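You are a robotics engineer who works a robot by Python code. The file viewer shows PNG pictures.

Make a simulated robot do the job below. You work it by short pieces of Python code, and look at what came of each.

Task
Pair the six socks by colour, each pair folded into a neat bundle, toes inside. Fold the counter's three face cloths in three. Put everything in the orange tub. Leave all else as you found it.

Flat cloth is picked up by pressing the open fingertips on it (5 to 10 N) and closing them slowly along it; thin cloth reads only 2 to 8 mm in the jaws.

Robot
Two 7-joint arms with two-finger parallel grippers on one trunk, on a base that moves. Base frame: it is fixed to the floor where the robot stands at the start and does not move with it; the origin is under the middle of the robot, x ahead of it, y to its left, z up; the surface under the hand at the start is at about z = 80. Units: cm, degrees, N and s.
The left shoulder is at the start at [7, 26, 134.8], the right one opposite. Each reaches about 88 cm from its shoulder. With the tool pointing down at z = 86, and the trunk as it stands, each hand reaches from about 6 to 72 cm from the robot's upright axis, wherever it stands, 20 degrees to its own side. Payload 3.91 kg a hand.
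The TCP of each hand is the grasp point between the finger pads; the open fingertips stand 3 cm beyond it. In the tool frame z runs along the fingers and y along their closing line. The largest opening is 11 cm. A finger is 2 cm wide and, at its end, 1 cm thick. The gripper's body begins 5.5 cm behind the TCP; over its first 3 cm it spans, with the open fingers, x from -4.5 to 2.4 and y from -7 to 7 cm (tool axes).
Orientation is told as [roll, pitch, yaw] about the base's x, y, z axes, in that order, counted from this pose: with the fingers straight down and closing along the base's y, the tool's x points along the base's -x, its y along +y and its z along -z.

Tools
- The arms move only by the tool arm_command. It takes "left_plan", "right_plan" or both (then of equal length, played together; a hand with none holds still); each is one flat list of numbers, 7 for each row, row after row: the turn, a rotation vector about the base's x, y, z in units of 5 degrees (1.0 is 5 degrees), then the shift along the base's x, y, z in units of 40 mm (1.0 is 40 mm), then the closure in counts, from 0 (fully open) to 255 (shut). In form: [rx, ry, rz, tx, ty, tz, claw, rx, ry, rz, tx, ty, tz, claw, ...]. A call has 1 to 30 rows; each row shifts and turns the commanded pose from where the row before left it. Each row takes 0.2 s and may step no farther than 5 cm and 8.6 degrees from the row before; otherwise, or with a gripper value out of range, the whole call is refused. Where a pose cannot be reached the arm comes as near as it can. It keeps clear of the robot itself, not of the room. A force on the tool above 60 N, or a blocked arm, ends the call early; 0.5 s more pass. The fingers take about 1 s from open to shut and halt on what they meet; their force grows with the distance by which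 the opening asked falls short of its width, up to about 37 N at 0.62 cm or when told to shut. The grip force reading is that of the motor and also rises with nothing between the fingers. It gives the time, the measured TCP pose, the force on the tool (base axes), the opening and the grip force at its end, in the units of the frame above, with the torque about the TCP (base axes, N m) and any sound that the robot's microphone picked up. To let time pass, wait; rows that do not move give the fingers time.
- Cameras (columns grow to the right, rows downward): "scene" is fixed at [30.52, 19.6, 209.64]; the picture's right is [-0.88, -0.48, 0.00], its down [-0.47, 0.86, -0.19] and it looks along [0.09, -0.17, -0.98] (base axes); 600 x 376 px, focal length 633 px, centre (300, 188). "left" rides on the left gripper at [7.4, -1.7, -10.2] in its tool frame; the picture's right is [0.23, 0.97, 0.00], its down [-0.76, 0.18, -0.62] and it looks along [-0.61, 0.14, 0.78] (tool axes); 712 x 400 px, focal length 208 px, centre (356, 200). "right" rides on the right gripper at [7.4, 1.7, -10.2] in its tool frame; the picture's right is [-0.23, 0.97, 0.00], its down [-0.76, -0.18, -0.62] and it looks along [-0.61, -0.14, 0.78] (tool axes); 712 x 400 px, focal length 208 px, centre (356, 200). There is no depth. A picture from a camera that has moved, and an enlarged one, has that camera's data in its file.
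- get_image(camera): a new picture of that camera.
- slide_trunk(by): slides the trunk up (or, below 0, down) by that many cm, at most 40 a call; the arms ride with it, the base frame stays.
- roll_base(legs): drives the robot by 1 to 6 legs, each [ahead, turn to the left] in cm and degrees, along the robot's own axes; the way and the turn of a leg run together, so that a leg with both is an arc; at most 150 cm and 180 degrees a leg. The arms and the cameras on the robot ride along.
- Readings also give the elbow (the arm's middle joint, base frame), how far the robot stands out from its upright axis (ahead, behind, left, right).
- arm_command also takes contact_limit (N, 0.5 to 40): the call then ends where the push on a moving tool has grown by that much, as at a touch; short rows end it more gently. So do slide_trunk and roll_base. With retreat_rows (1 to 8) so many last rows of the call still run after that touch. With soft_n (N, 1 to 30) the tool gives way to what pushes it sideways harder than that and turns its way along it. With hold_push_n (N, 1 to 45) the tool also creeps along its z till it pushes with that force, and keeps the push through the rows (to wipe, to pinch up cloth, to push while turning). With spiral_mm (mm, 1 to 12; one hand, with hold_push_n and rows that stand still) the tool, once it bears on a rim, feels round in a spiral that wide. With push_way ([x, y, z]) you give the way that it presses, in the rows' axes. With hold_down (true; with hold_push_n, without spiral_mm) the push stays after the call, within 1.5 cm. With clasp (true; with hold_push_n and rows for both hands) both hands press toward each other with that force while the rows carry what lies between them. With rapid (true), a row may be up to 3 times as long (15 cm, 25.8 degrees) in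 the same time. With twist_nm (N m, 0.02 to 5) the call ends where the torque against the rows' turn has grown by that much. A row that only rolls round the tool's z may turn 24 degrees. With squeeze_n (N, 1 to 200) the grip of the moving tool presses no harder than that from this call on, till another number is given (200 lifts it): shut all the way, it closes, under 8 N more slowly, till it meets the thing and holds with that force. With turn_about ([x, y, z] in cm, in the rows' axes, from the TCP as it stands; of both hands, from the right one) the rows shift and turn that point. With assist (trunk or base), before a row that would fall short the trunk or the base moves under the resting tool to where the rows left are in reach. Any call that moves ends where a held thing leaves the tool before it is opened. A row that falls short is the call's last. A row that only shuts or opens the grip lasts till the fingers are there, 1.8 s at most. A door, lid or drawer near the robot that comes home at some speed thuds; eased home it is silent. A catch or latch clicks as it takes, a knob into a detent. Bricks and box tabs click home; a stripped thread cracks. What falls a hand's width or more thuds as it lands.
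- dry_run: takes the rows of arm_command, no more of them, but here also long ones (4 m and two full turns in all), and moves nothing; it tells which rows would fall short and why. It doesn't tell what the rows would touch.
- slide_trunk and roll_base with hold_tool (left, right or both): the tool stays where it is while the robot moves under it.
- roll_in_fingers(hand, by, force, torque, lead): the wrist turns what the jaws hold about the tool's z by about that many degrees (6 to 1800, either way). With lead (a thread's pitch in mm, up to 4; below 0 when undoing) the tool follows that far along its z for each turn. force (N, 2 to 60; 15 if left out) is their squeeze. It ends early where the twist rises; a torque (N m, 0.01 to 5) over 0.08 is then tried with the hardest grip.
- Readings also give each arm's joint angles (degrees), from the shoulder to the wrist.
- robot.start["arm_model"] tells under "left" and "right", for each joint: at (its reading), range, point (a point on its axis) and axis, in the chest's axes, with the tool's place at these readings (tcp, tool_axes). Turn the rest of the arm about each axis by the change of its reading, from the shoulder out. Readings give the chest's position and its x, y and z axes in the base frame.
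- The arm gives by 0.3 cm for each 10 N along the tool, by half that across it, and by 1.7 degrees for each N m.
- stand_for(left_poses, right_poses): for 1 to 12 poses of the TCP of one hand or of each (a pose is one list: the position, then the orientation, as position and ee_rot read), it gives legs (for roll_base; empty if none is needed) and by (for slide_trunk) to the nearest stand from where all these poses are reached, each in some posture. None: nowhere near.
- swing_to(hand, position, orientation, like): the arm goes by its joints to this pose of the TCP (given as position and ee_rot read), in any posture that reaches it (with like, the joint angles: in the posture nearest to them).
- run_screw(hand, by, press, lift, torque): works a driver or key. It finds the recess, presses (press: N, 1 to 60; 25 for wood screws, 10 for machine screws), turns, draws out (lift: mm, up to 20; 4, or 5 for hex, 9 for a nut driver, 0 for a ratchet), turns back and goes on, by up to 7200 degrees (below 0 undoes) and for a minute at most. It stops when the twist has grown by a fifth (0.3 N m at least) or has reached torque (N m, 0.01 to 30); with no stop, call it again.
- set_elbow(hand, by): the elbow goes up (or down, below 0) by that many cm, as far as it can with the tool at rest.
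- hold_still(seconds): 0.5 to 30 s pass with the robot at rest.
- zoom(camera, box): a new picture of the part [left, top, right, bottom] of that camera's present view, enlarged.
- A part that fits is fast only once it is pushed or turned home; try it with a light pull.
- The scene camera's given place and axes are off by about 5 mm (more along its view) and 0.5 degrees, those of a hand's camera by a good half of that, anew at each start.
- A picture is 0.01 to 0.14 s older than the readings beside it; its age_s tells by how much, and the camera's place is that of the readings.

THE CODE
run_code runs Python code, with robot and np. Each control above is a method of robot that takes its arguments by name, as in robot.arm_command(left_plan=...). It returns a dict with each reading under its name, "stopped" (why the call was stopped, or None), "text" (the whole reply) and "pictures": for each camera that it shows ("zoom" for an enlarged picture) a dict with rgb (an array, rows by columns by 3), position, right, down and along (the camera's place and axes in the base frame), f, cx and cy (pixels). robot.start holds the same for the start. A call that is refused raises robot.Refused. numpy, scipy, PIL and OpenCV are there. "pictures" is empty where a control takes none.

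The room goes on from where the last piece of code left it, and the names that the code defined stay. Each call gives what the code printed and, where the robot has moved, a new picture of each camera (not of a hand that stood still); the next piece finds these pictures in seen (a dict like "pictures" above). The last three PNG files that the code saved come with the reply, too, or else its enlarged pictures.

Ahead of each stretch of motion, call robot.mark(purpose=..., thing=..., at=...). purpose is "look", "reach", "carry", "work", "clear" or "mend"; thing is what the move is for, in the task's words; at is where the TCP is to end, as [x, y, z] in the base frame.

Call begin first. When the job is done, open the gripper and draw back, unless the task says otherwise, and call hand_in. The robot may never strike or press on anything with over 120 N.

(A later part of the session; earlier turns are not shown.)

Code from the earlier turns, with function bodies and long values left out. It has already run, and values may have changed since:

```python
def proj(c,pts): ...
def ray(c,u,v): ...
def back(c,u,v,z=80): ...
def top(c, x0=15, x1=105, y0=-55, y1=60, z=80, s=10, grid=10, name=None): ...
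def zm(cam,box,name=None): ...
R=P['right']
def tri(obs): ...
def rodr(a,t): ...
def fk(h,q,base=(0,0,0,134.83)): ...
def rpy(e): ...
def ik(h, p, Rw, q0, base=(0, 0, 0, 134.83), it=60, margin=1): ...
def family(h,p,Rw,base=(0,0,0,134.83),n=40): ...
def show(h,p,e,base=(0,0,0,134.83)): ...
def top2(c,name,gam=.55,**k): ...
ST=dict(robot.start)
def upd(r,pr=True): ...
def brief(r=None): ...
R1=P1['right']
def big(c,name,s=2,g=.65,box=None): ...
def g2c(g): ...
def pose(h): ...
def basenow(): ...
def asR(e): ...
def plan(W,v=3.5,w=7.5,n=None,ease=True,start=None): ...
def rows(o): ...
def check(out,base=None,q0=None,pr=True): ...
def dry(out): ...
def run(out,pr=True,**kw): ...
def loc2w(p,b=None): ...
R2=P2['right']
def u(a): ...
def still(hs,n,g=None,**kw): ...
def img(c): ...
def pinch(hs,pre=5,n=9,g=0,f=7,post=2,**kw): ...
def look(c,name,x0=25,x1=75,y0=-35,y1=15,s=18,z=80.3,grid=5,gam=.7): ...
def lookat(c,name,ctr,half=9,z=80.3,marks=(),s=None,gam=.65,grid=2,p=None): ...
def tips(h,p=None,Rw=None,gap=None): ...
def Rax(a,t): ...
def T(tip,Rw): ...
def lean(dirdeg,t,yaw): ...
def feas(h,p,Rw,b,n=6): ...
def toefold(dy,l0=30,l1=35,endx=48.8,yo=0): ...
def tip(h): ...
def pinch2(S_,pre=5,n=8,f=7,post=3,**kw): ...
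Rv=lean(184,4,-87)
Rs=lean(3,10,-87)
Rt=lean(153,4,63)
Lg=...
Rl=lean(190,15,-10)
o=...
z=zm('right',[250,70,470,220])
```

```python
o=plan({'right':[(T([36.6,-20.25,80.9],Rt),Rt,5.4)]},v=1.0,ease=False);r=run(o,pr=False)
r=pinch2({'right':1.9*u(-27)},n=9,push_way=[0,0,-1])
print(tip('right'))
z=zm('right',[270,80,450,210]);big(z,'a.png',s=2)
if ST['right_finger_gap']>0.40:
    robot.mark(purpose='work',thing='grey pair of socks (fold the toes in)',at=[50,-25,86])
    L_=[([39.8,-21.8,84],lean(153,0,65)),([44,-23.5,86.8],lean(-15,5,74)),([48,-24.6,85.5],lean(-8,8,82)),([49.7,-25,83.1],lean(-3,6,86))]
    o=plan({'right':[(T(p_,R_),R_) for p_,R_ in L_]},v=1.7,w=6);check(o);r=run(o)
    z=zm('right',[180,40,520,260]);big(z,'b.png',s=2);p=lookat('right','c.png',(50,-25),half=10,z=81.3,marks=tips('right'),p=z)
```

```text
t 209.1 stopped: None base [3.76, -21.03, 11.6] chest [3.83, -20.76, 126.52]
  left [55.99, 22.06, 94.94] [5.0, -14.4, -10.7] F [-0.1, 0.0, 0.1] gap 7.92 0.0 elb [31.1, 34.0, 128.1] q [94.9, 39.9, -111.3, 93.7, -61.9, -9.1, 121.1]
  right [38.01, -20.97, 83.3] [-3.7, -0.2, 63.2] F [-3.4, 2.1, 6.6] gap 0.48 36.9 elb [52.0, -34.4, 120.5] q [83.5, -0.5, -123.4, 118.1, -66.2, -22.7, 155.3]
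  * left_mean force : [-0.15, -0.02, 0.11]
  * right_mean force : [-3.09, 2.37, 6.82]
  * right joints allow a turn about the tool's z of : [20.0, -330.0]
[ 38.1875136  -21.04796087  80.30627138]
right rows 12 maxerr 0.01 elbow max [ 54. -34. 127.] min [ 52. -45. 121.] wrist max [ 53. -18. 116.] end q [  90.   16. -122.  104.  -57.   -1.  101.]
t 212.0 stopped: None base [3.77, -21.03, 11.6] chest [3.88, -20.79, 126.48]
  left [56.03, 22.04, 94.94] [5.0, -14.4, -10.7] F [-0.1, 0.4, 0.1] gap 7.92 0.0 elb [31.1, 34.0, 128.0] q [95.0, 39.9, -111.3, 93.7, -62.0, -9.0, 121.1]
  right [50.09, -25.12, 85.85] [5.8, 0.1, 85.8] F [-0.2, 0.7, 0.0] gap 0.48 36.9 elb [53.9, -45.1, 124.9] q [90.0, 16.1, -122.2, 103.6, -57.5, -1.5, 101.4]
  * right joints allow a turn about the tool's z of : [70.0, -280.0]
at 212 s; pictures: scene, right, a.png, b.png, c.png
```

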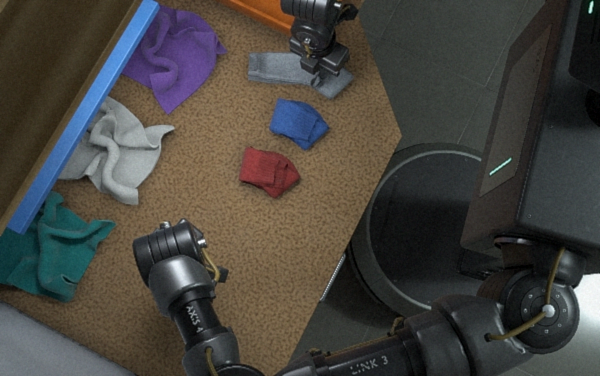

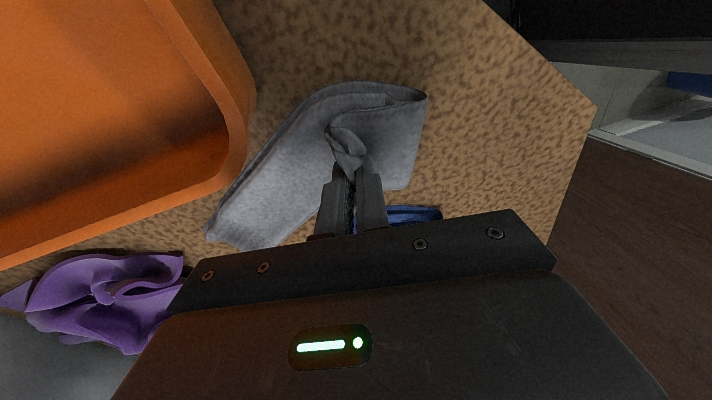

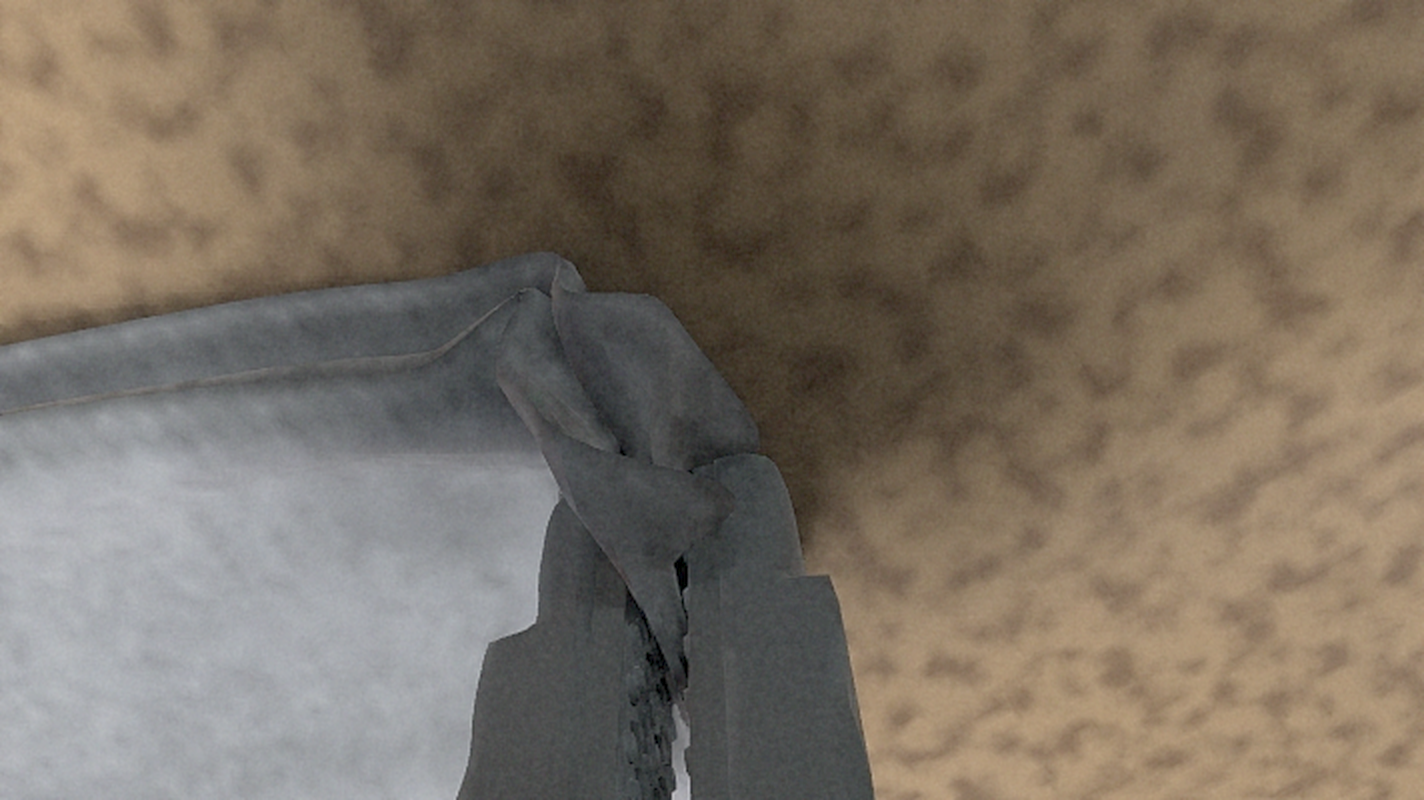

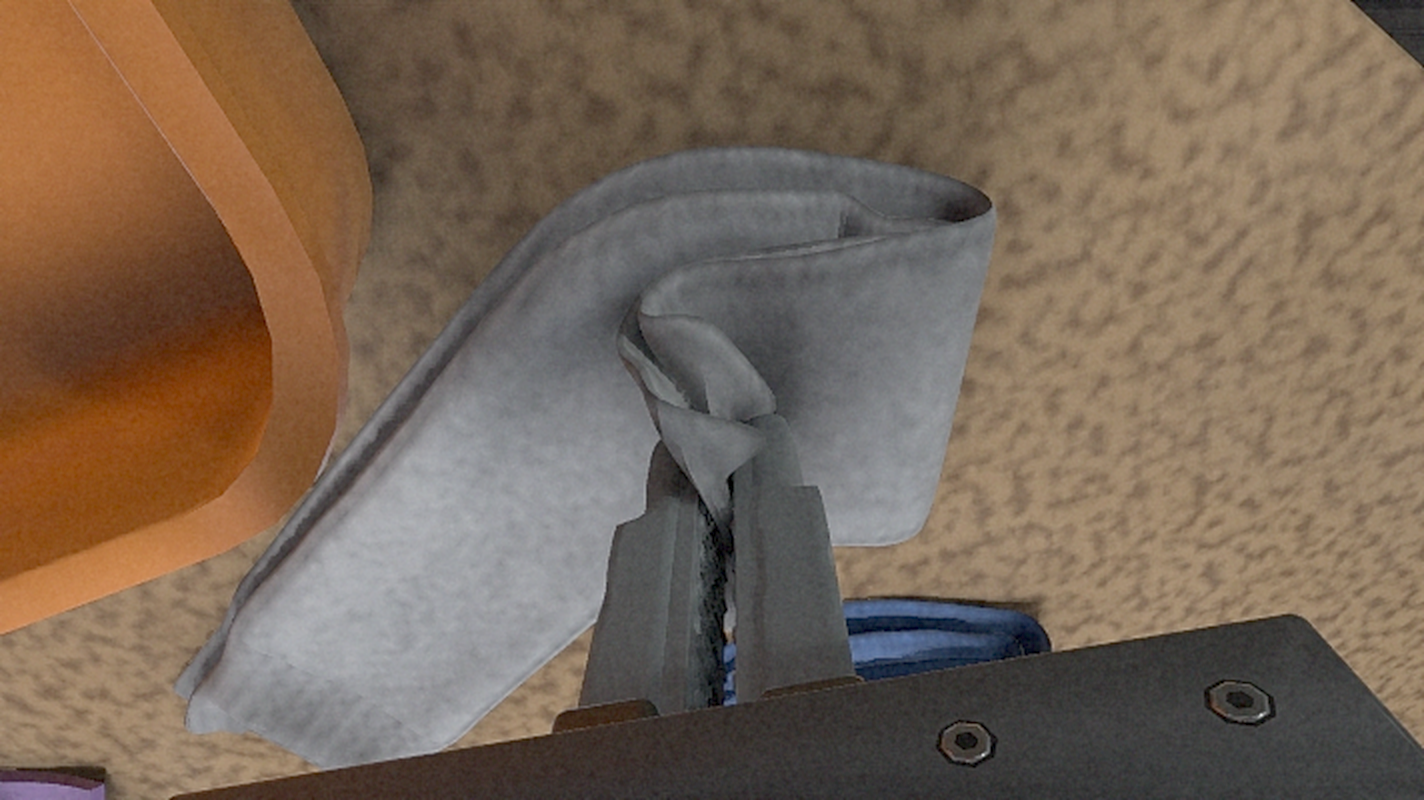

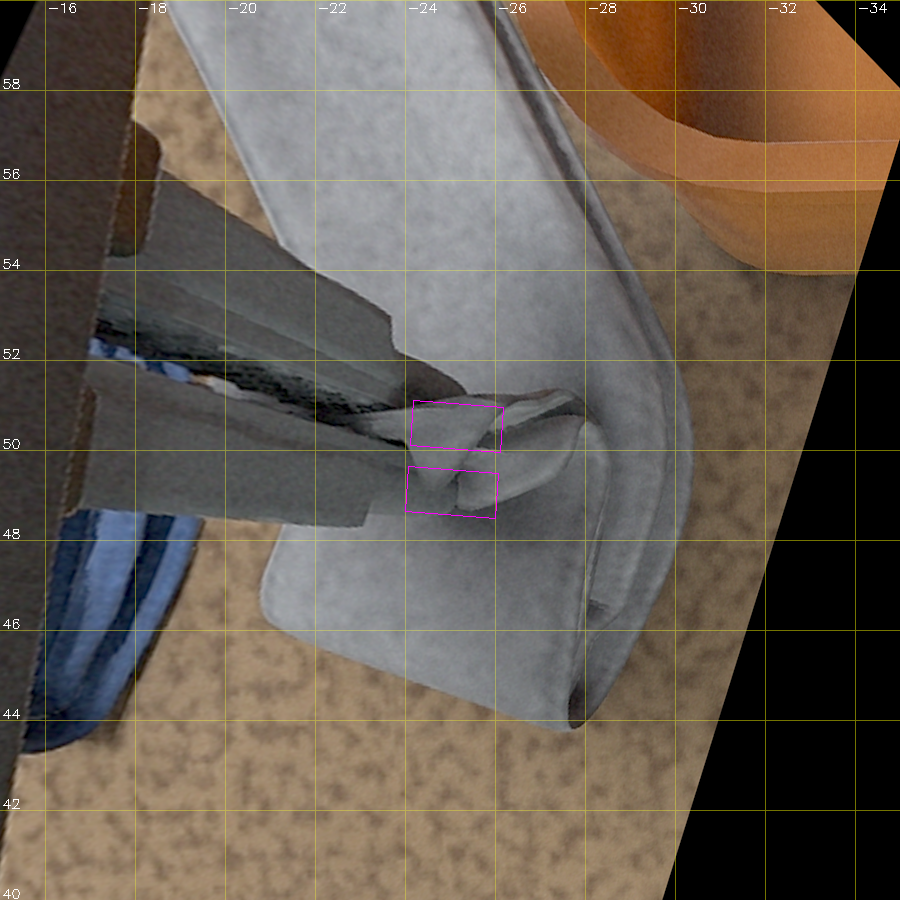

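```python
robot.mark(purpose='work',thing='grey pair of socks (stroke the toes flat)',at=[55.5,-25,85.9])
Rv=lean(-3,0,86)
o=plan({'right':[(T([48.8,-25,83.2],Rv),Rv,5.0)]},n=6,ease=False);r=run(o,pr=False)
Rs=lean(177,10,87)
o=plan({'right':[(T([52,-25.1,83.1],Rs),Rs,5),(T([56.5,-25.1,82.9],Rs),Rs,5)]},v=1.1,w=5);r=run(o,pr=False)
robot.mark(purpose='reach',thing='grey pair of socks (cuffs)',at=[63.4,-20.9,83.3])
Rc=lean(27,4,117)
o=plan({'right':[(T([58.5,-24,85.3],lean(177,4,97)),lean(177,4,97),5),(T([63.2,-21,82.6],Rc),Rc,5)]},v=2.2,w=7);check(o);r=run(o)
z=zm('right',[240,30,580,240]);big(z,'b.png',s=2);p=lookat('right','c.png',(59,-22),half=9,z=80.7,marks=tips('right'),p=z,grid=1)
```

```text
right rows 7 maxerr 0.0 elbow max [ 54. -37. 128.] min [ 53. -44. 125.] wrist max [ 63. -20. 115.] end q [  91.    3. -131.   67.  -54.   19.   53.]
t 217.9 stopped: None base [3.77, -21.03, 11.6] chest [3.88, -20.77, 126.57]
  left [56.03, 22.05, 94.91] [5.0, -14.4, -10.7] F [-0.4, 0.4, 0.0] gap 7.92 0.1 elb [31.1, 34.0, 128.1] q [94.9, 39.9, -111.3, 93.6, -61.8, -9.1, 121.1]
  right [63.37, -20.83, 85.54] [4.1, 0.0, 117.3] F [-0.5, 0.6, -0.2] gap 4.98 0.1 elb [53.1, -37.1, 124.0] q [88.9, 3.7, -126.3, 65.6, -58.4, 16.3, 50.1]
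  * right joints allow a turn about the tool's z of : [140.0, -230.0]
at 218 s; pictures: scene, right, b.png, c.png
```

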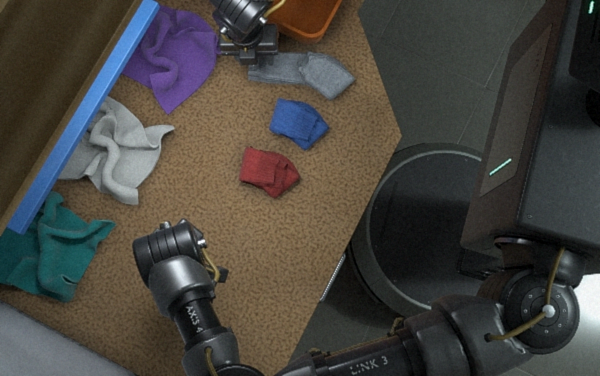

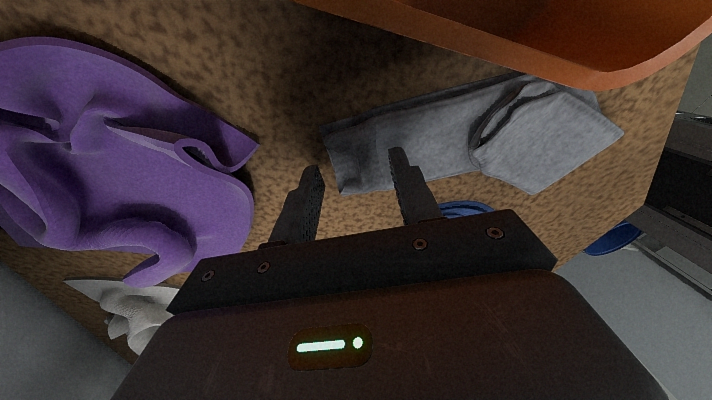

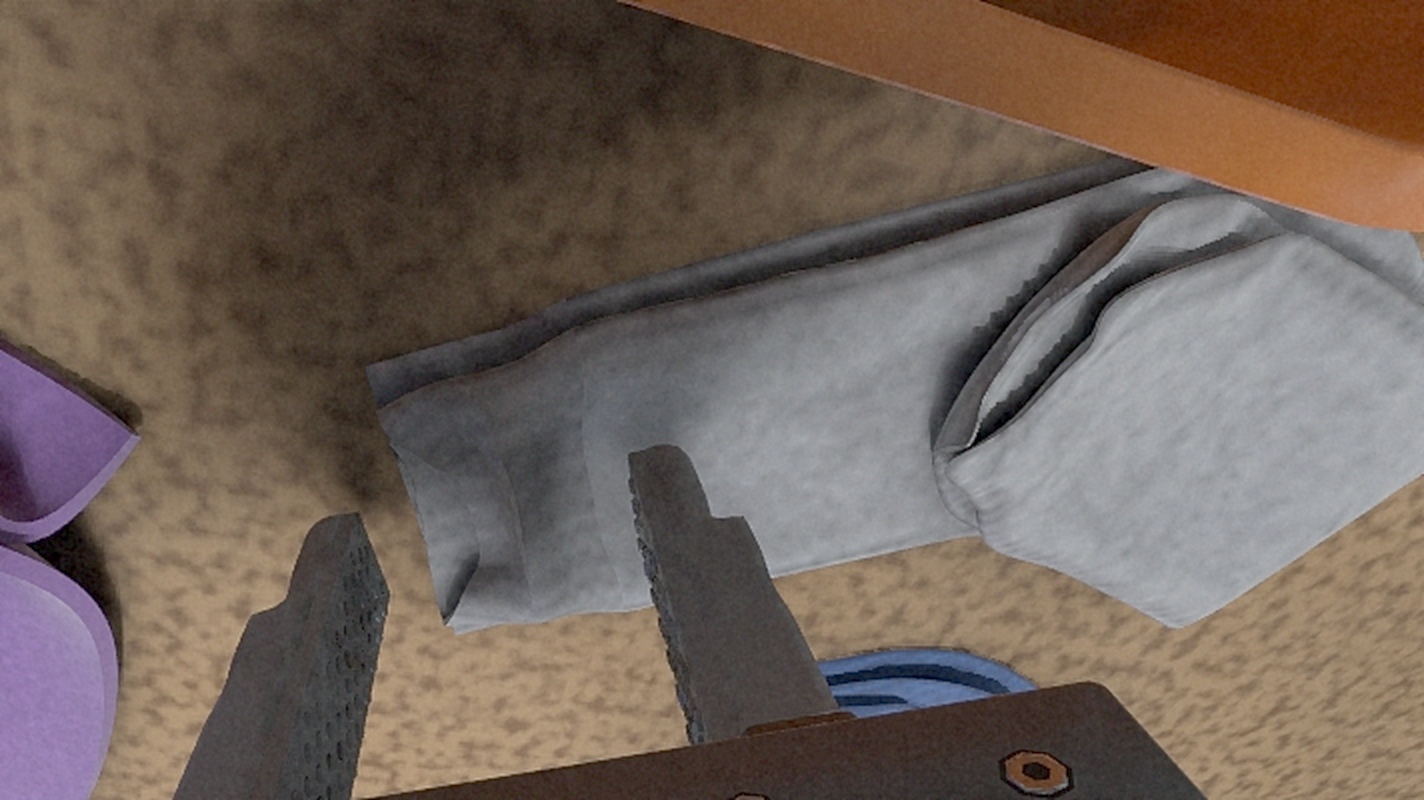

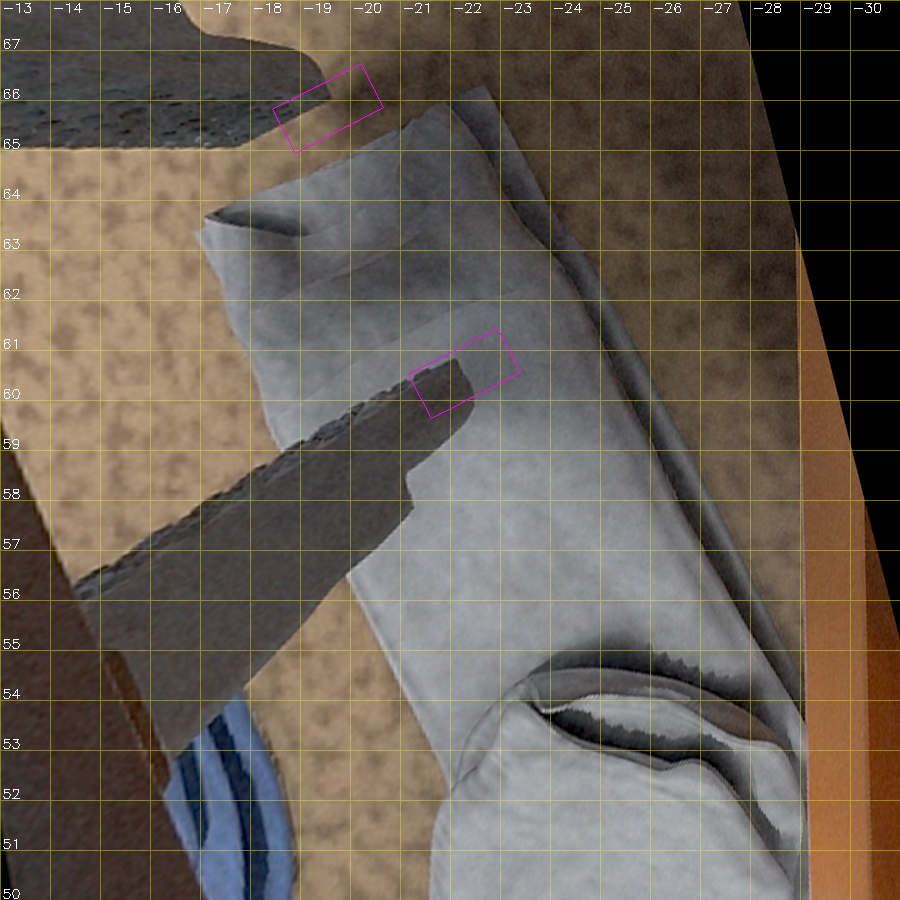

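```python
o=plan({'right':[(T([63.1,-21.15,80.85],Rc),Rc,5)]},v=1.0,ease=False);r=run(o,pr=False)
r=pinch2({'right':-1.7*u(27)},n=8,push_way=[0,0,-1])
print(tip('right'))
z=zm('right',[270,80,450,210]);big(z,'a.png',s=2)
if ST['right_finger_gap']>0.42:
    robot.mark(purpose='work',thing='grey pair of socks (fold the cuffs over)',at=[50,-25.2,87])
    L_=[([60.5,-22.2,84],lean(27,0,115)),([56.2,-23.7,86.8],lean(195,8,104)),([52.3,-24.8,85.8],lean(188,10,96)),([50.2,-25.2,84.1],lean(184,4,93))]
    o=plan({'right':[(T(p_,R_),R_) for p_,R_ in L_]},v=1.5,w=5);check(o);r=run(o)
    z=zm('right',[200,40,500,240]);big(z,'b.png',s=2);p=lookat('right','c.png',(51,-25),half=10,z=81.5,marks=tips('right'),p=z)
```

```text
t 222.2 stopped: None base [3.77, -21.03, 11.6] chest [3.86, -20.75, 126.57]
  left [56.01, 22.07, 94.94] [5.0, -14.4, -10.7] F [0.0, 0.3, -0.1] gap 7.92 0.1 elb [31.1, 34.0, 128.1] q [94.9, 39.9, -111.3, 93.6, -61.9, -9.1, 121.1]
  right [61.83, -21.76, 83.32] [3.4, 0.1, 117.0] F [2.7, 2.1, 6.6] gap 0.69 11.8 elb [53.2, -38.5, 122.7] q [86.8, 5.9, -125.5, 69.8, -57.1, 11.2, 52.1]
  * left_mean force : [0.23, 0.15, 0.02]
  * right_mean force : [2.72, 1.99, 6.67]
  * right joints allow a turn about the tool's z of : [140.0, -230.0]
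[ 61.67384581 -21.84543068  80.32528508]
right rows 13 maxerr 0.01 elbow max [ 54. -38. 127.] min [ 53. -45. 123.] wrist max [ 62. -21. 116.] end q [  89.   16. -119.  111.  -63.  -14.  101.]
t 225.2 stopped: None base [3.77, -21.03, 11.6] chest [3.89, -20.81, 126.57]
  left [56.02, 22.03, 94.97] [5.0, -14.4, -10.7] F [-0.1, 0.4, 0.4] gap 7.92 0.1 elb [31.1, 34.0, 128.1] q [94.9, 40.0, -111.3, 93.7, -61.9, -9.1, 121.1]
  right [49.84, -25.4, 86.72] [-3.7, -0.2, 93.1] F [-0.5, 0.4, 0.0] gap 0.48 37.7 elb [53.9, -45.4, 124.3] q [88.8, 16.7, -118.8, 110.9, -63.4, -14.9, 100.6]
  * right joints allow a turn about the tool's z of : [70.0, -280.0]
at 225 s; pictures: scene, right, a.png, b.png, c.png
```

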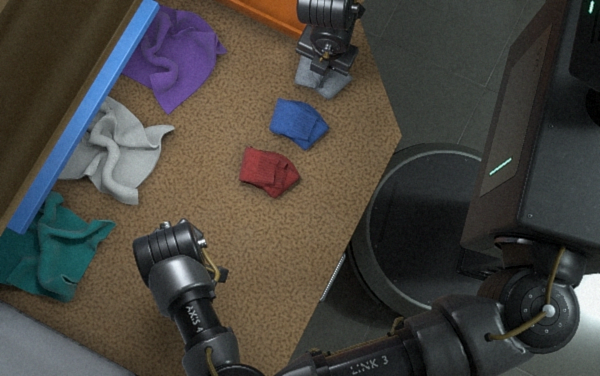

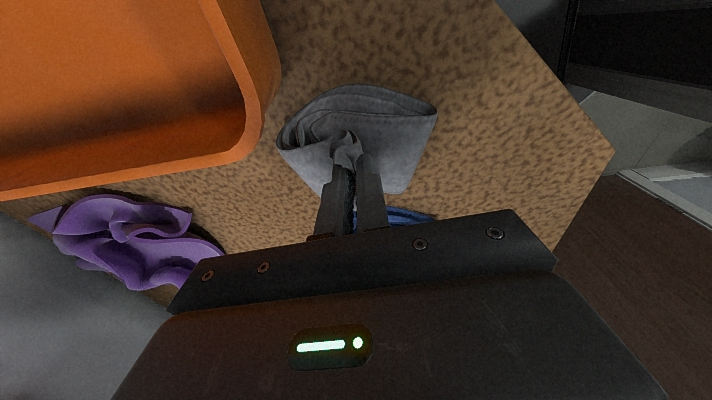

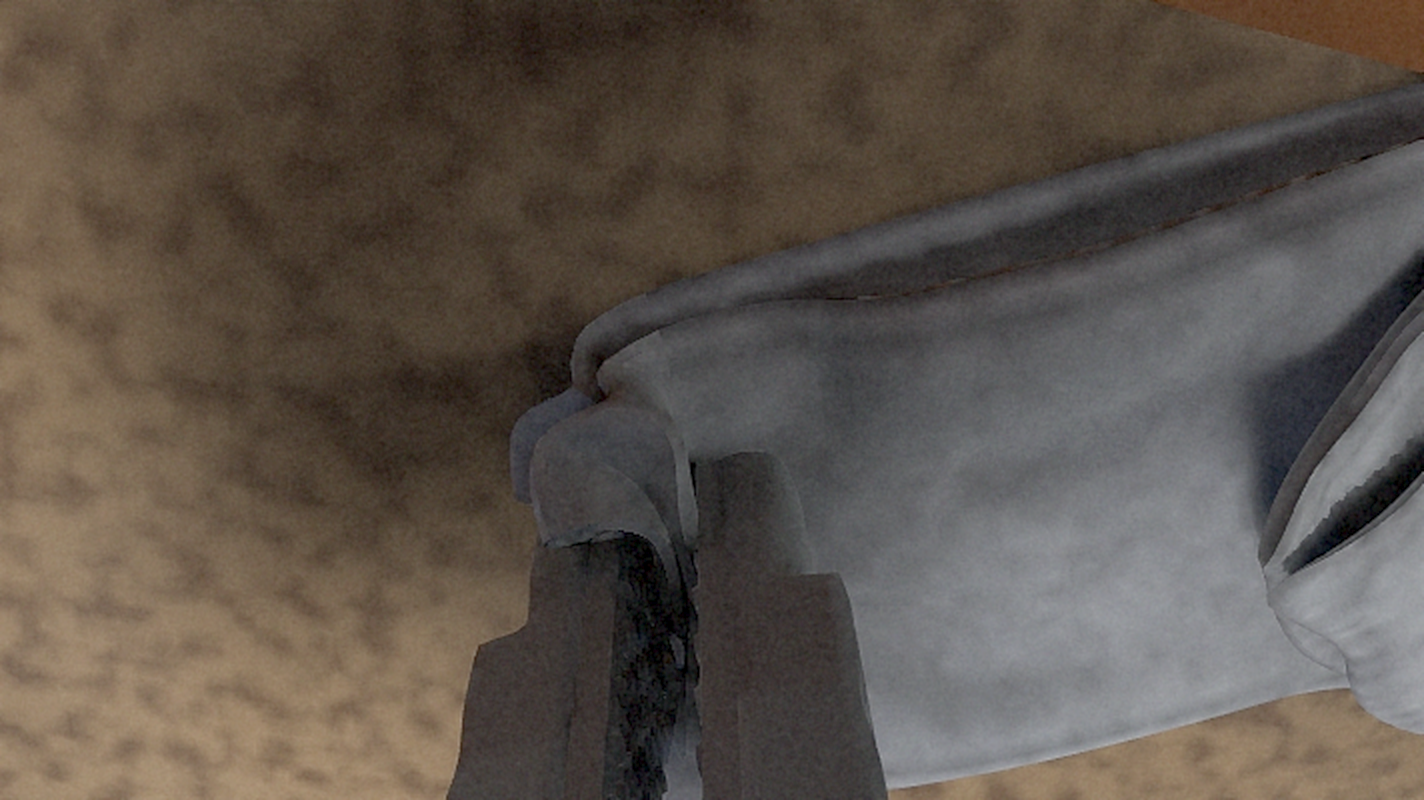

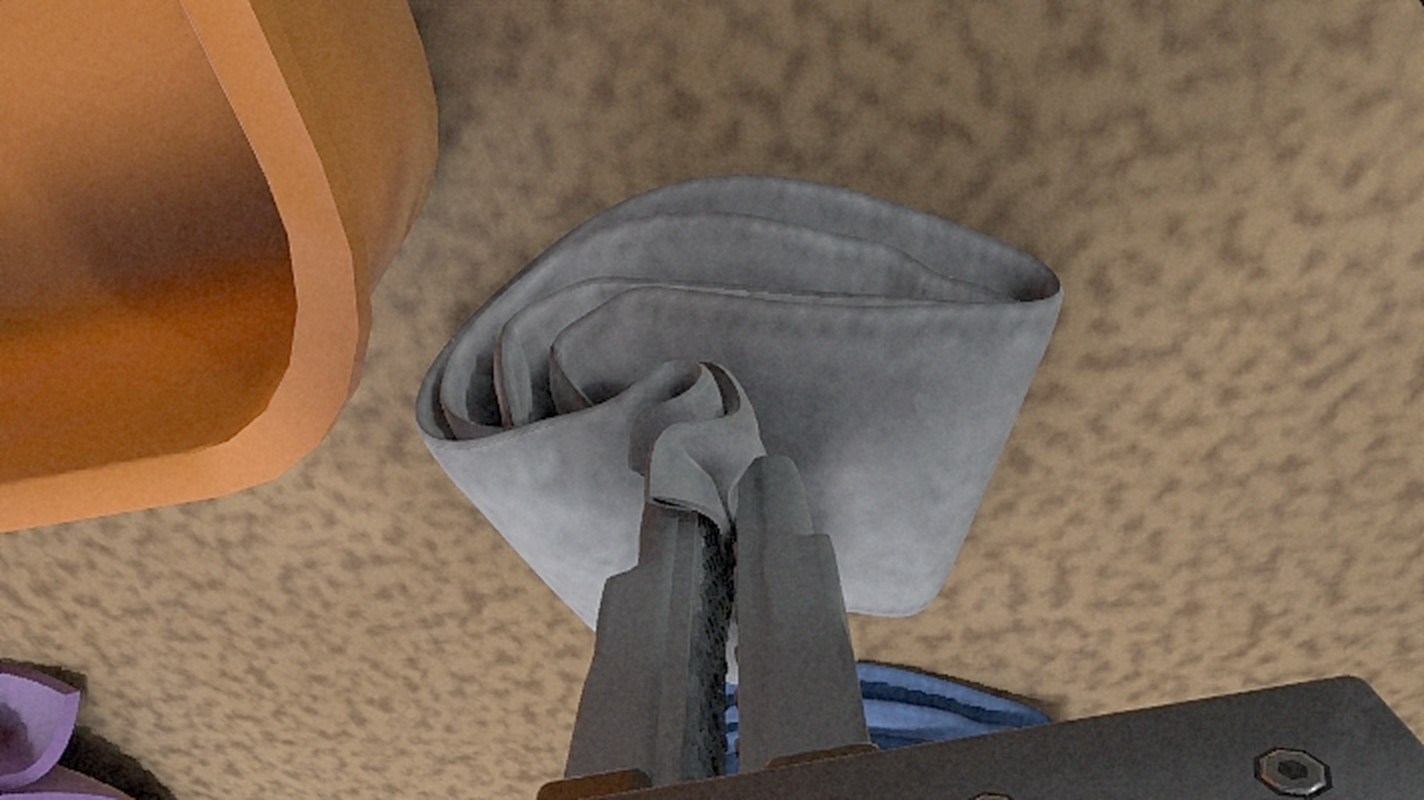

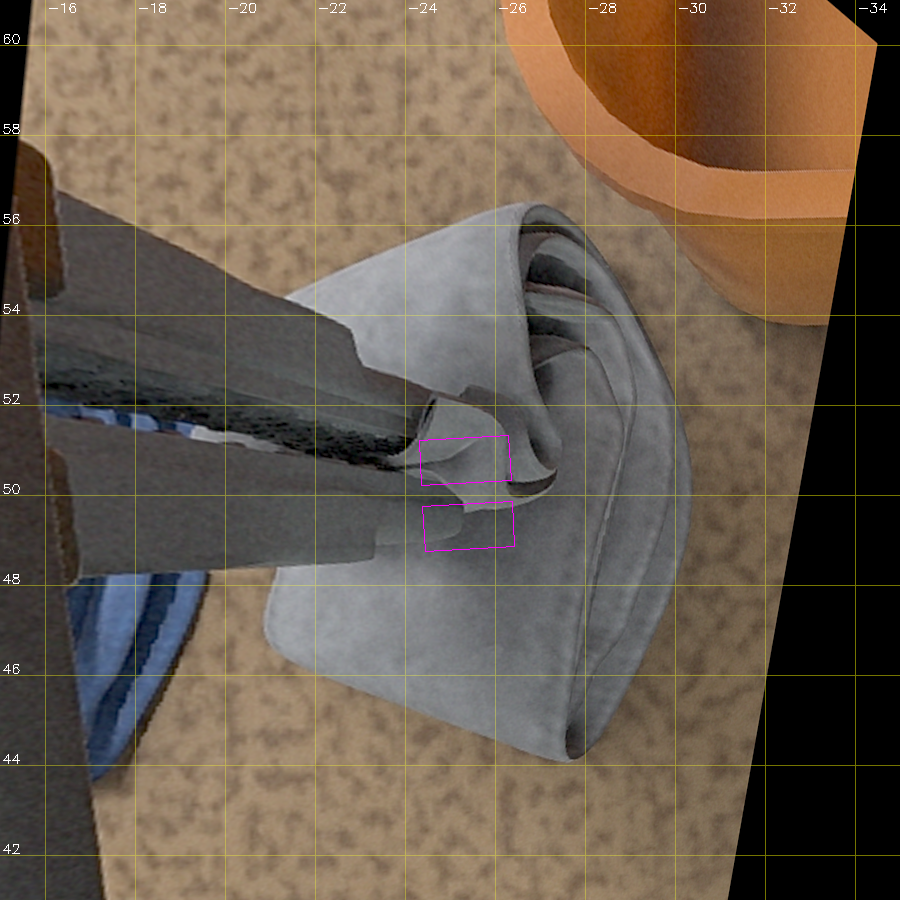

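```python
robot.mark(purpose='work',thing='grey pair of socks (stroke the cuffs flat)',at=[43.5,-25.4,86.6])
Rv=lean(184,4,93)
o=plan({'right':[(T([51.0,-25.35,83.9],Rv),Rv,5.0)]},n=6,ease=False);r=run(o,pr=False)
Rs=lean(3,10,93)
o=plan({'right':[(T([48.3,-25.4,84.1],Rs),Rs,5),(T([43.3,-25.4,83.6],Rs),Rs,5)]},v=1.0,w=5);r=run(o)
z=zm('right',[130,40,420,240]);big(z,'b.png',s=2)
top2(R2,'a.png',gam=.8,x0=45,x1=100,y0=-70,y1=-20,z=87,s=16,grid=5)
top2(R1,'c.png',gam=.8,x0=45,x1=100,y0=-70,y1=-20,z=87,s=16,grid=5)
print('rim corner',tri([(R2,155/2,525/2),(R,0,0)]) if 0 else '')
for nm,c,a,b in [('R2 floor far right',R2,255,478),('R2 floor near right',R2,365,295),('R2 floor far',R2,380,528),('R1 floor far left',R1,1305,437),('R1 floor far',R1,1150,520),('R1 floor near left',R1,1245,240)]:
    print(nm,back(c,a/2,b/2,80.6).round(1))
```

```text
t 229.3 stopped: None base [3.77, -21.03, 11.6] chest [3.89, -20.79, 126.33]
  left [56.02, 22.04, 94.96] [5.0, -14.4, -10.7] F [0.2, 0.2, 0.5] gap 7.92 0.0 elb [31.1, 34.0, 128.0] q [95.2, 40.0, -111.2, 93.8, -62.1, -8.9, 121.2]
  right [43.83, -25.31, 86.58] [9.5, 0.2, 92.9] F [-0.2, 0.5, 0.0] gap 4.98 0.1 elb [53.8, -45.4, 122.9] q [86.8, 16.7, -116.5, 113.3, -63.6, -4.1, 103.0]
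  * right joints allow a turn about the tool's z of : [70.0, -280.0]
rim corner 
R2 floor far right [ 92.7 -55.3  80.6]
R2 floor near right [ 64.  -56.7  80.6]
R2 floor far [ 91.8 -43.5  80.6]
R1 floor far left [ 91.4 -32.1  80.6]
R1 floor far [ 95.8 -46.8  80.6]
R1 floor near left [ 62.3 -31.9  80.6]
at 229 s; pictures: scene, right, b.png, a.png, c.png
```

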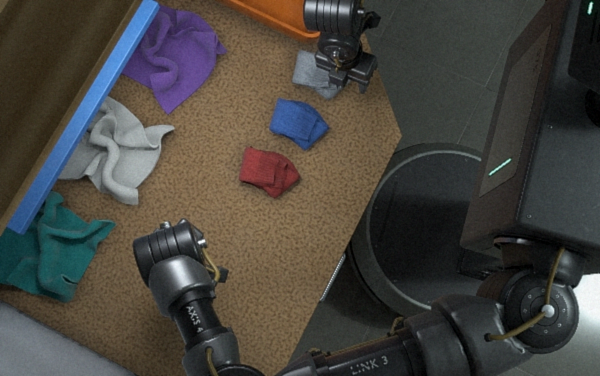

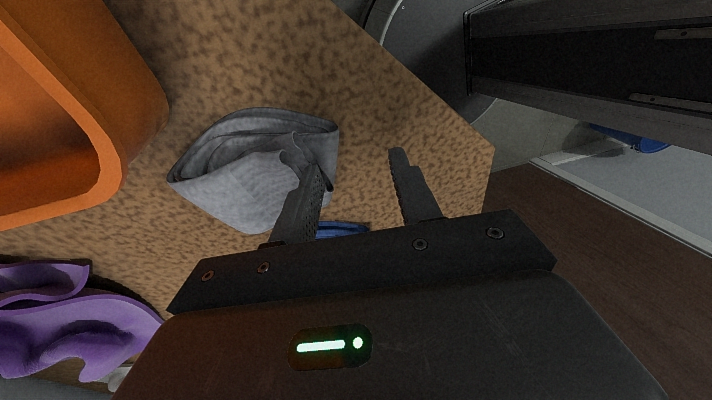

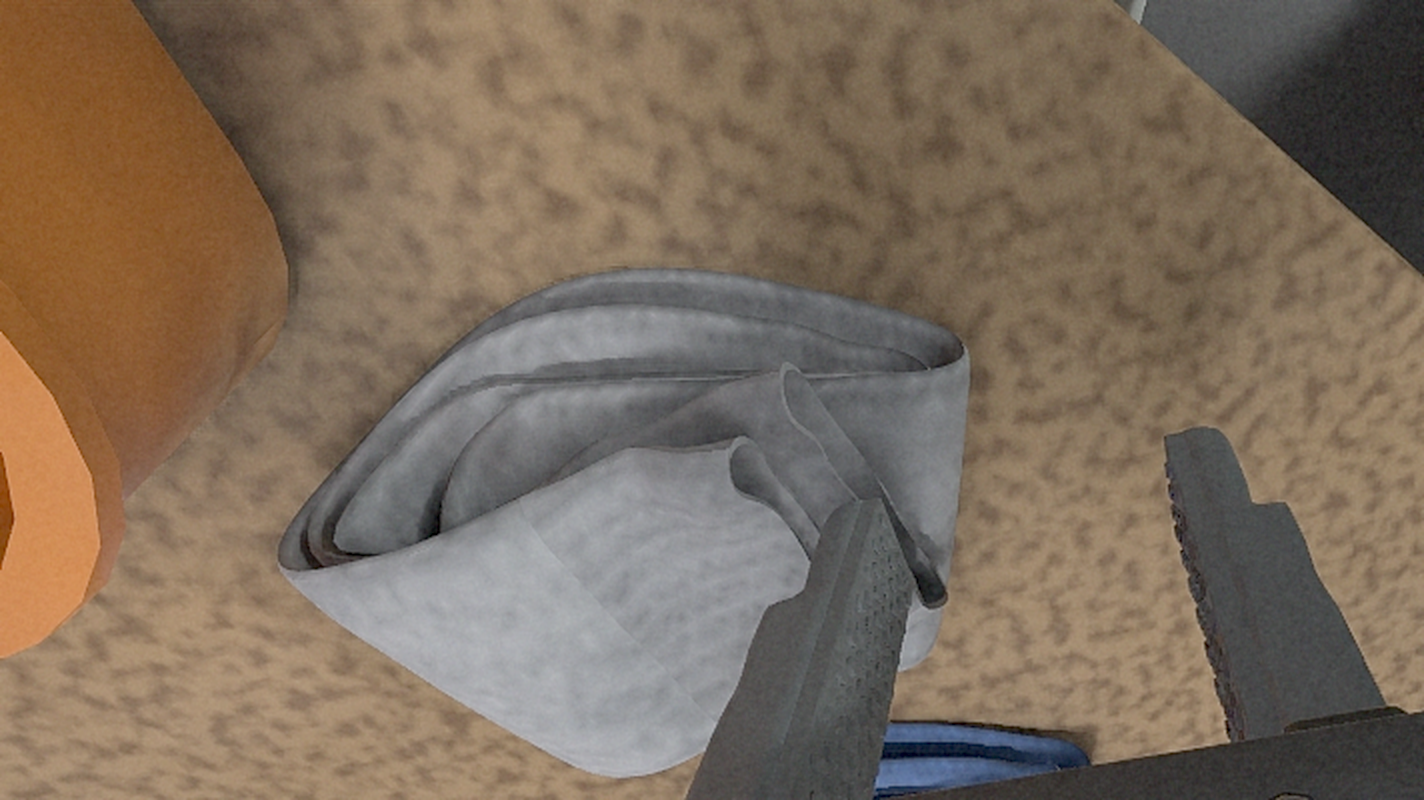

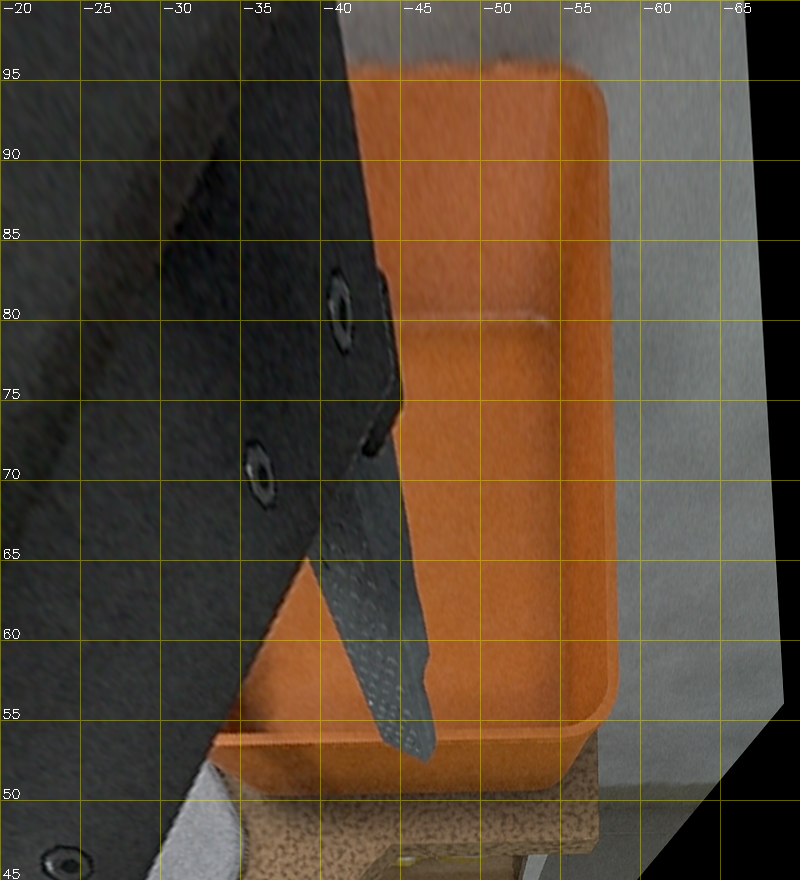

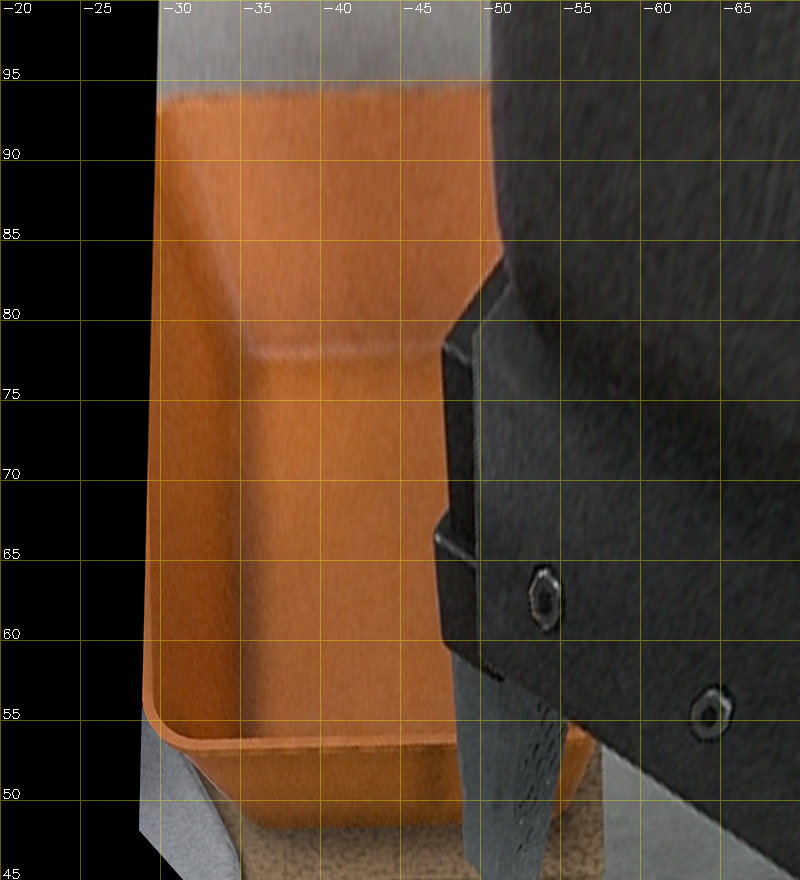

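```python
Rb=lean(180,28,180)
for by,ty in((-25.6,-51.2),(-13.9,-42.8),(-1.5,-34.6)):
    q=None
    for nm,p_,R_ in[('pick',[51.8,by,80.4],Rb),('high',[62,-40,92],Rb),('over',[86,ty,88],Rb),('place',[88,ty,81.3],Rb)]:
        best=None
        for j7 in(-60,0,60):
            q,e,pts=ik('right',T(p_,R_),R_,[85,10,-120,70,-55,0,j7],basenow(),margin=2)
            if best is None or e<best[1]:best=(q,e,pts)
        print(by,nm,round(best[1],2),best[0].round(0),best[2][3].round(0))
o=plan({'right':[(T([43,-25.4,87],lean(3,5,105)),lean(3,5,105),7),(T([49,-25.6,87],Rb),Rb,10.6),(T([51.8,-25.6,80.8],Rb),Rb,10.6),(T([53,-27,91],Rb),Rb),(T([84,-51,90],Rb),Rb),(T([88,-51.2,81.5],Rb),Rb)]},v=4.8,w=8.4,ease=False);check(o);dry(o)
```

```text
-25.6 pick 0.0 [  78.   10. -119.  114.  -81.  -48.   33.] [ 53. -42. 117.]
-25.6 high 0.0 [ 108.   34. -139.  122.  -50.  -33.    1.] [ 51. -58. 134.]
-25.6 over 0.0 [  87.   36. -117.   53.  -42.   -1.  -55.] [ 51. -58. 123.]
-25.6 place 0.0 [  79.   25. -135.   33.  -26.   14.  -44.] [ 52. -52. 118.]
-13.9 pick 0.0 [  83.   -9. -124.   97.  -73.  -36.   33.] [ 50. -29. 120.]
-13.9 high 0.0 [ 108.   34. -139.  122.  -50.  -33.    1.] [ 51. -58. 134.]
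-13.9 over 0.0 [  95.   22. -145.   58.  -29.    5.  -28.] [ 54. -50. 127.]
-13.9 place 0.0 [  82.   16. -145.   36.  -25.   13.  -30.] [ 53. -46. 119.]
-1.5 pick 0.0 [  73.  -21. -111.   67.  -77.  -36.   13.] [ 45. -22. 115.]
-1.5 high 0.0 [ 108.   34. -139.  122.  -50.  -33.    1.] [ 51. -58. 134.]
-1.5 over 0.0 [  94.   13. -145.   53.  -32.    7.  -22.] [ 54. -44. 126.]
-1.5 place 0.01 [  77.    6. -137.   22.  -34.   15.  -36.] [ 52. -39. 116.]
right rows 33 maxerr 0.01 elbow max [ 54. -34. 131.] min [ 49. -63. 117.] wrist max [ 73. -21. 118.] end q [  79.   25. -129.   32.  -30.   13.  -50.]
dry: every row is in reach
at 229 s; pictures: scene
```

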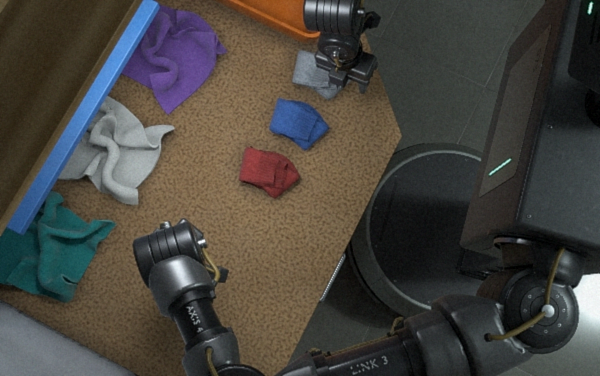

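```python
robot.mark(purpose='reach',thing='grey sock bundle',at=[50.3,-25.6,83.3])
o=plan({'right':[(T([43.3,-25.4,87],lean(3,5,103)),lean(3,5,103),7),(T([48.5,-25.6,87.3],lean(180,22,165)),lean(180,22,165),10.6),(T([50.5,-25.6,84.6],Rb),Rb,10.6)]},v=3,w=8);check(o);r=run(o)
z=zm('right',[210,40,500,240]);p=lookat('right','c.png',(50,-25),half=9,z=81.0,marks=tips('right',T([51.7,-25.6,80.6],Rb),Rb),p=z,grid=1);big(z,'b.png',s=2)
```

```text
right rows 14 maxerr 0.02 elbow max [ 54. -36. 128.] min [ 53. -45. 123.] wrist max [ 49. -22. 117.] end q [  91.    2. -131.  123.  -75.  -41.   47.]
t 232.6 stopped: None base [3.77, -21.03, 11.6] chest [3.88, -20.79, 126.64]
  left [56.01, 22.04, 94.97] [5.0, -14.4, -10.7] F [-0.4, 0.2, 0.6] gap 7.92 0.0 elb [31.1, 34.0, 128.1] q [94.8, 39.9, -111.3, 93.7, -61.8, -9.1, 121.1]
  right [49.07, -25.64, 87.27] [0.2, 27.9, -179.9] F [-0.8, 1.4, 0.4] gap 10.53 0.1 elb [52.9, -36.1, 124.8] q [90.3, 1.9, -130.8, 122.3, -75.1, -41.4, 46.5]
  * right joints allow a turn about the tool's z of : [120.0, -220.0]
at 233 s; pictures: scene, right, c.png, b.png
```

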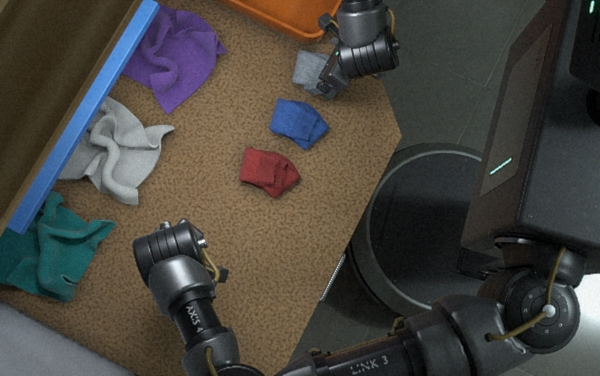

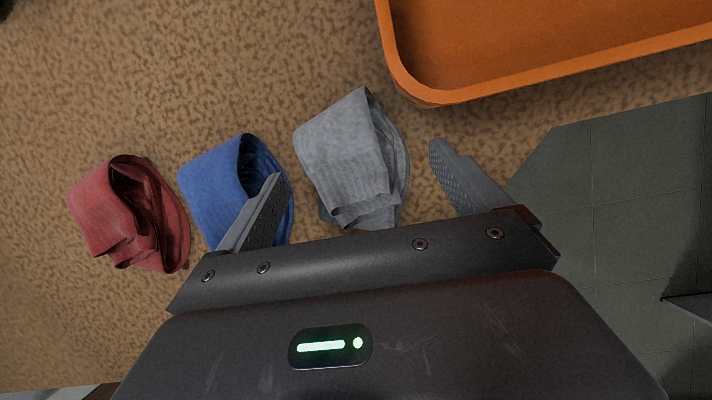

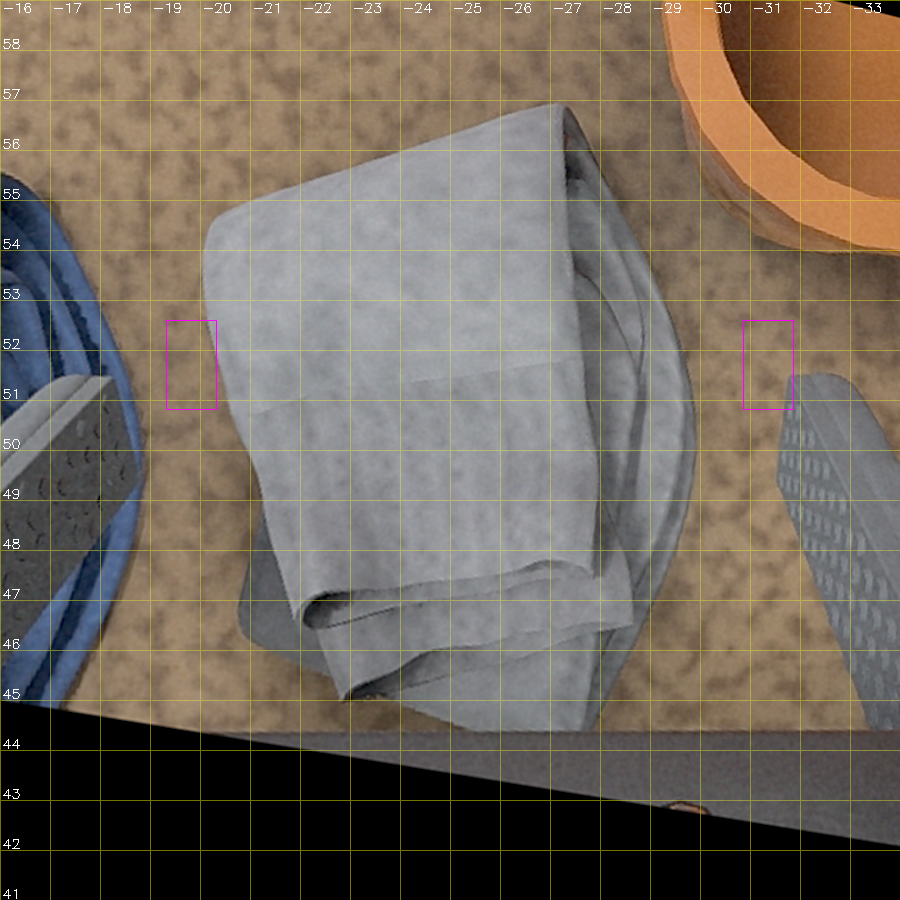

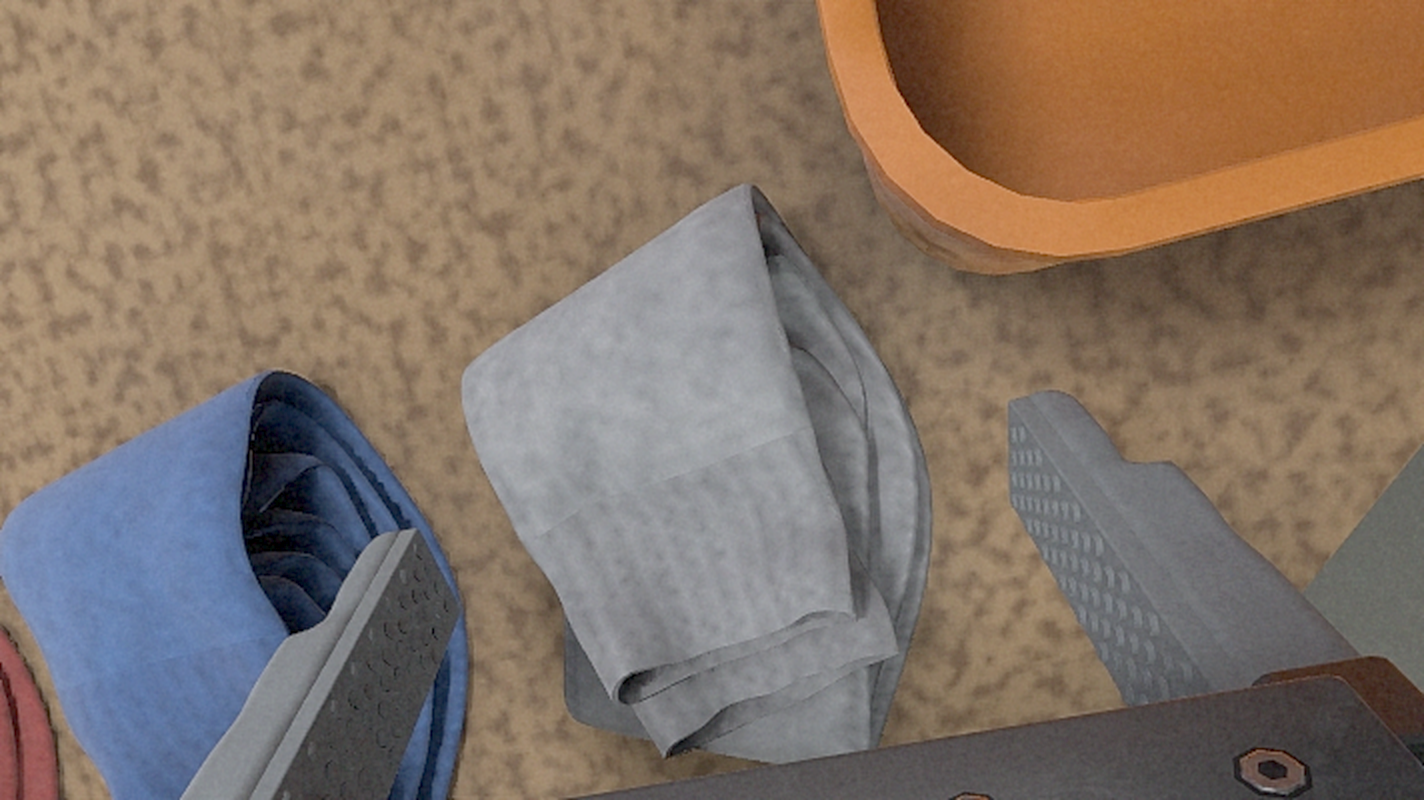

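```python
o=plan({'right':[(T([51.9,-25.5,80.75],Rb),Rb,10.6)]},v=1.3);r=run(o,pr=False)
r=still('right',8,g=4.2)
z=zm('right',[230,50,480,230]);big(z,'a.png',s=2)
```

```text
t 238.5 stopped: None base [3.77, -21.03, 11.6] chest [3.88, -20.78, 126.57]
  left [56.01, 22.05, 94.96] [5.0, -14.4, -10.7] F [-0.5, 0.5, 0.3] gap 7.92 0.1 elb [31.1, 34.0, 128.1] q [94.9, 40.0, -111.3, 93.7, -61.9, -9.1, 121.1]
  right [50.46, -25.44, 83.32] [0.4, 28.0, -179.9] F [-1.0, 1.3, 0.4] gap 4.2 0.3 elb [52.9, -37.2, 121.7] q [85.8, 3.6, -132.4, 114.5, -69.1, -44.1, 36.9]
  * left_mean force : [-0.44, 0.43, 0.4]
  * right_mean force : [-0.94, 1.2, 0.38]
  * right joints allow a turn about the tool's z of : [140.0, -210.0]
at 239 s; pictures: scene, right, a.png
```

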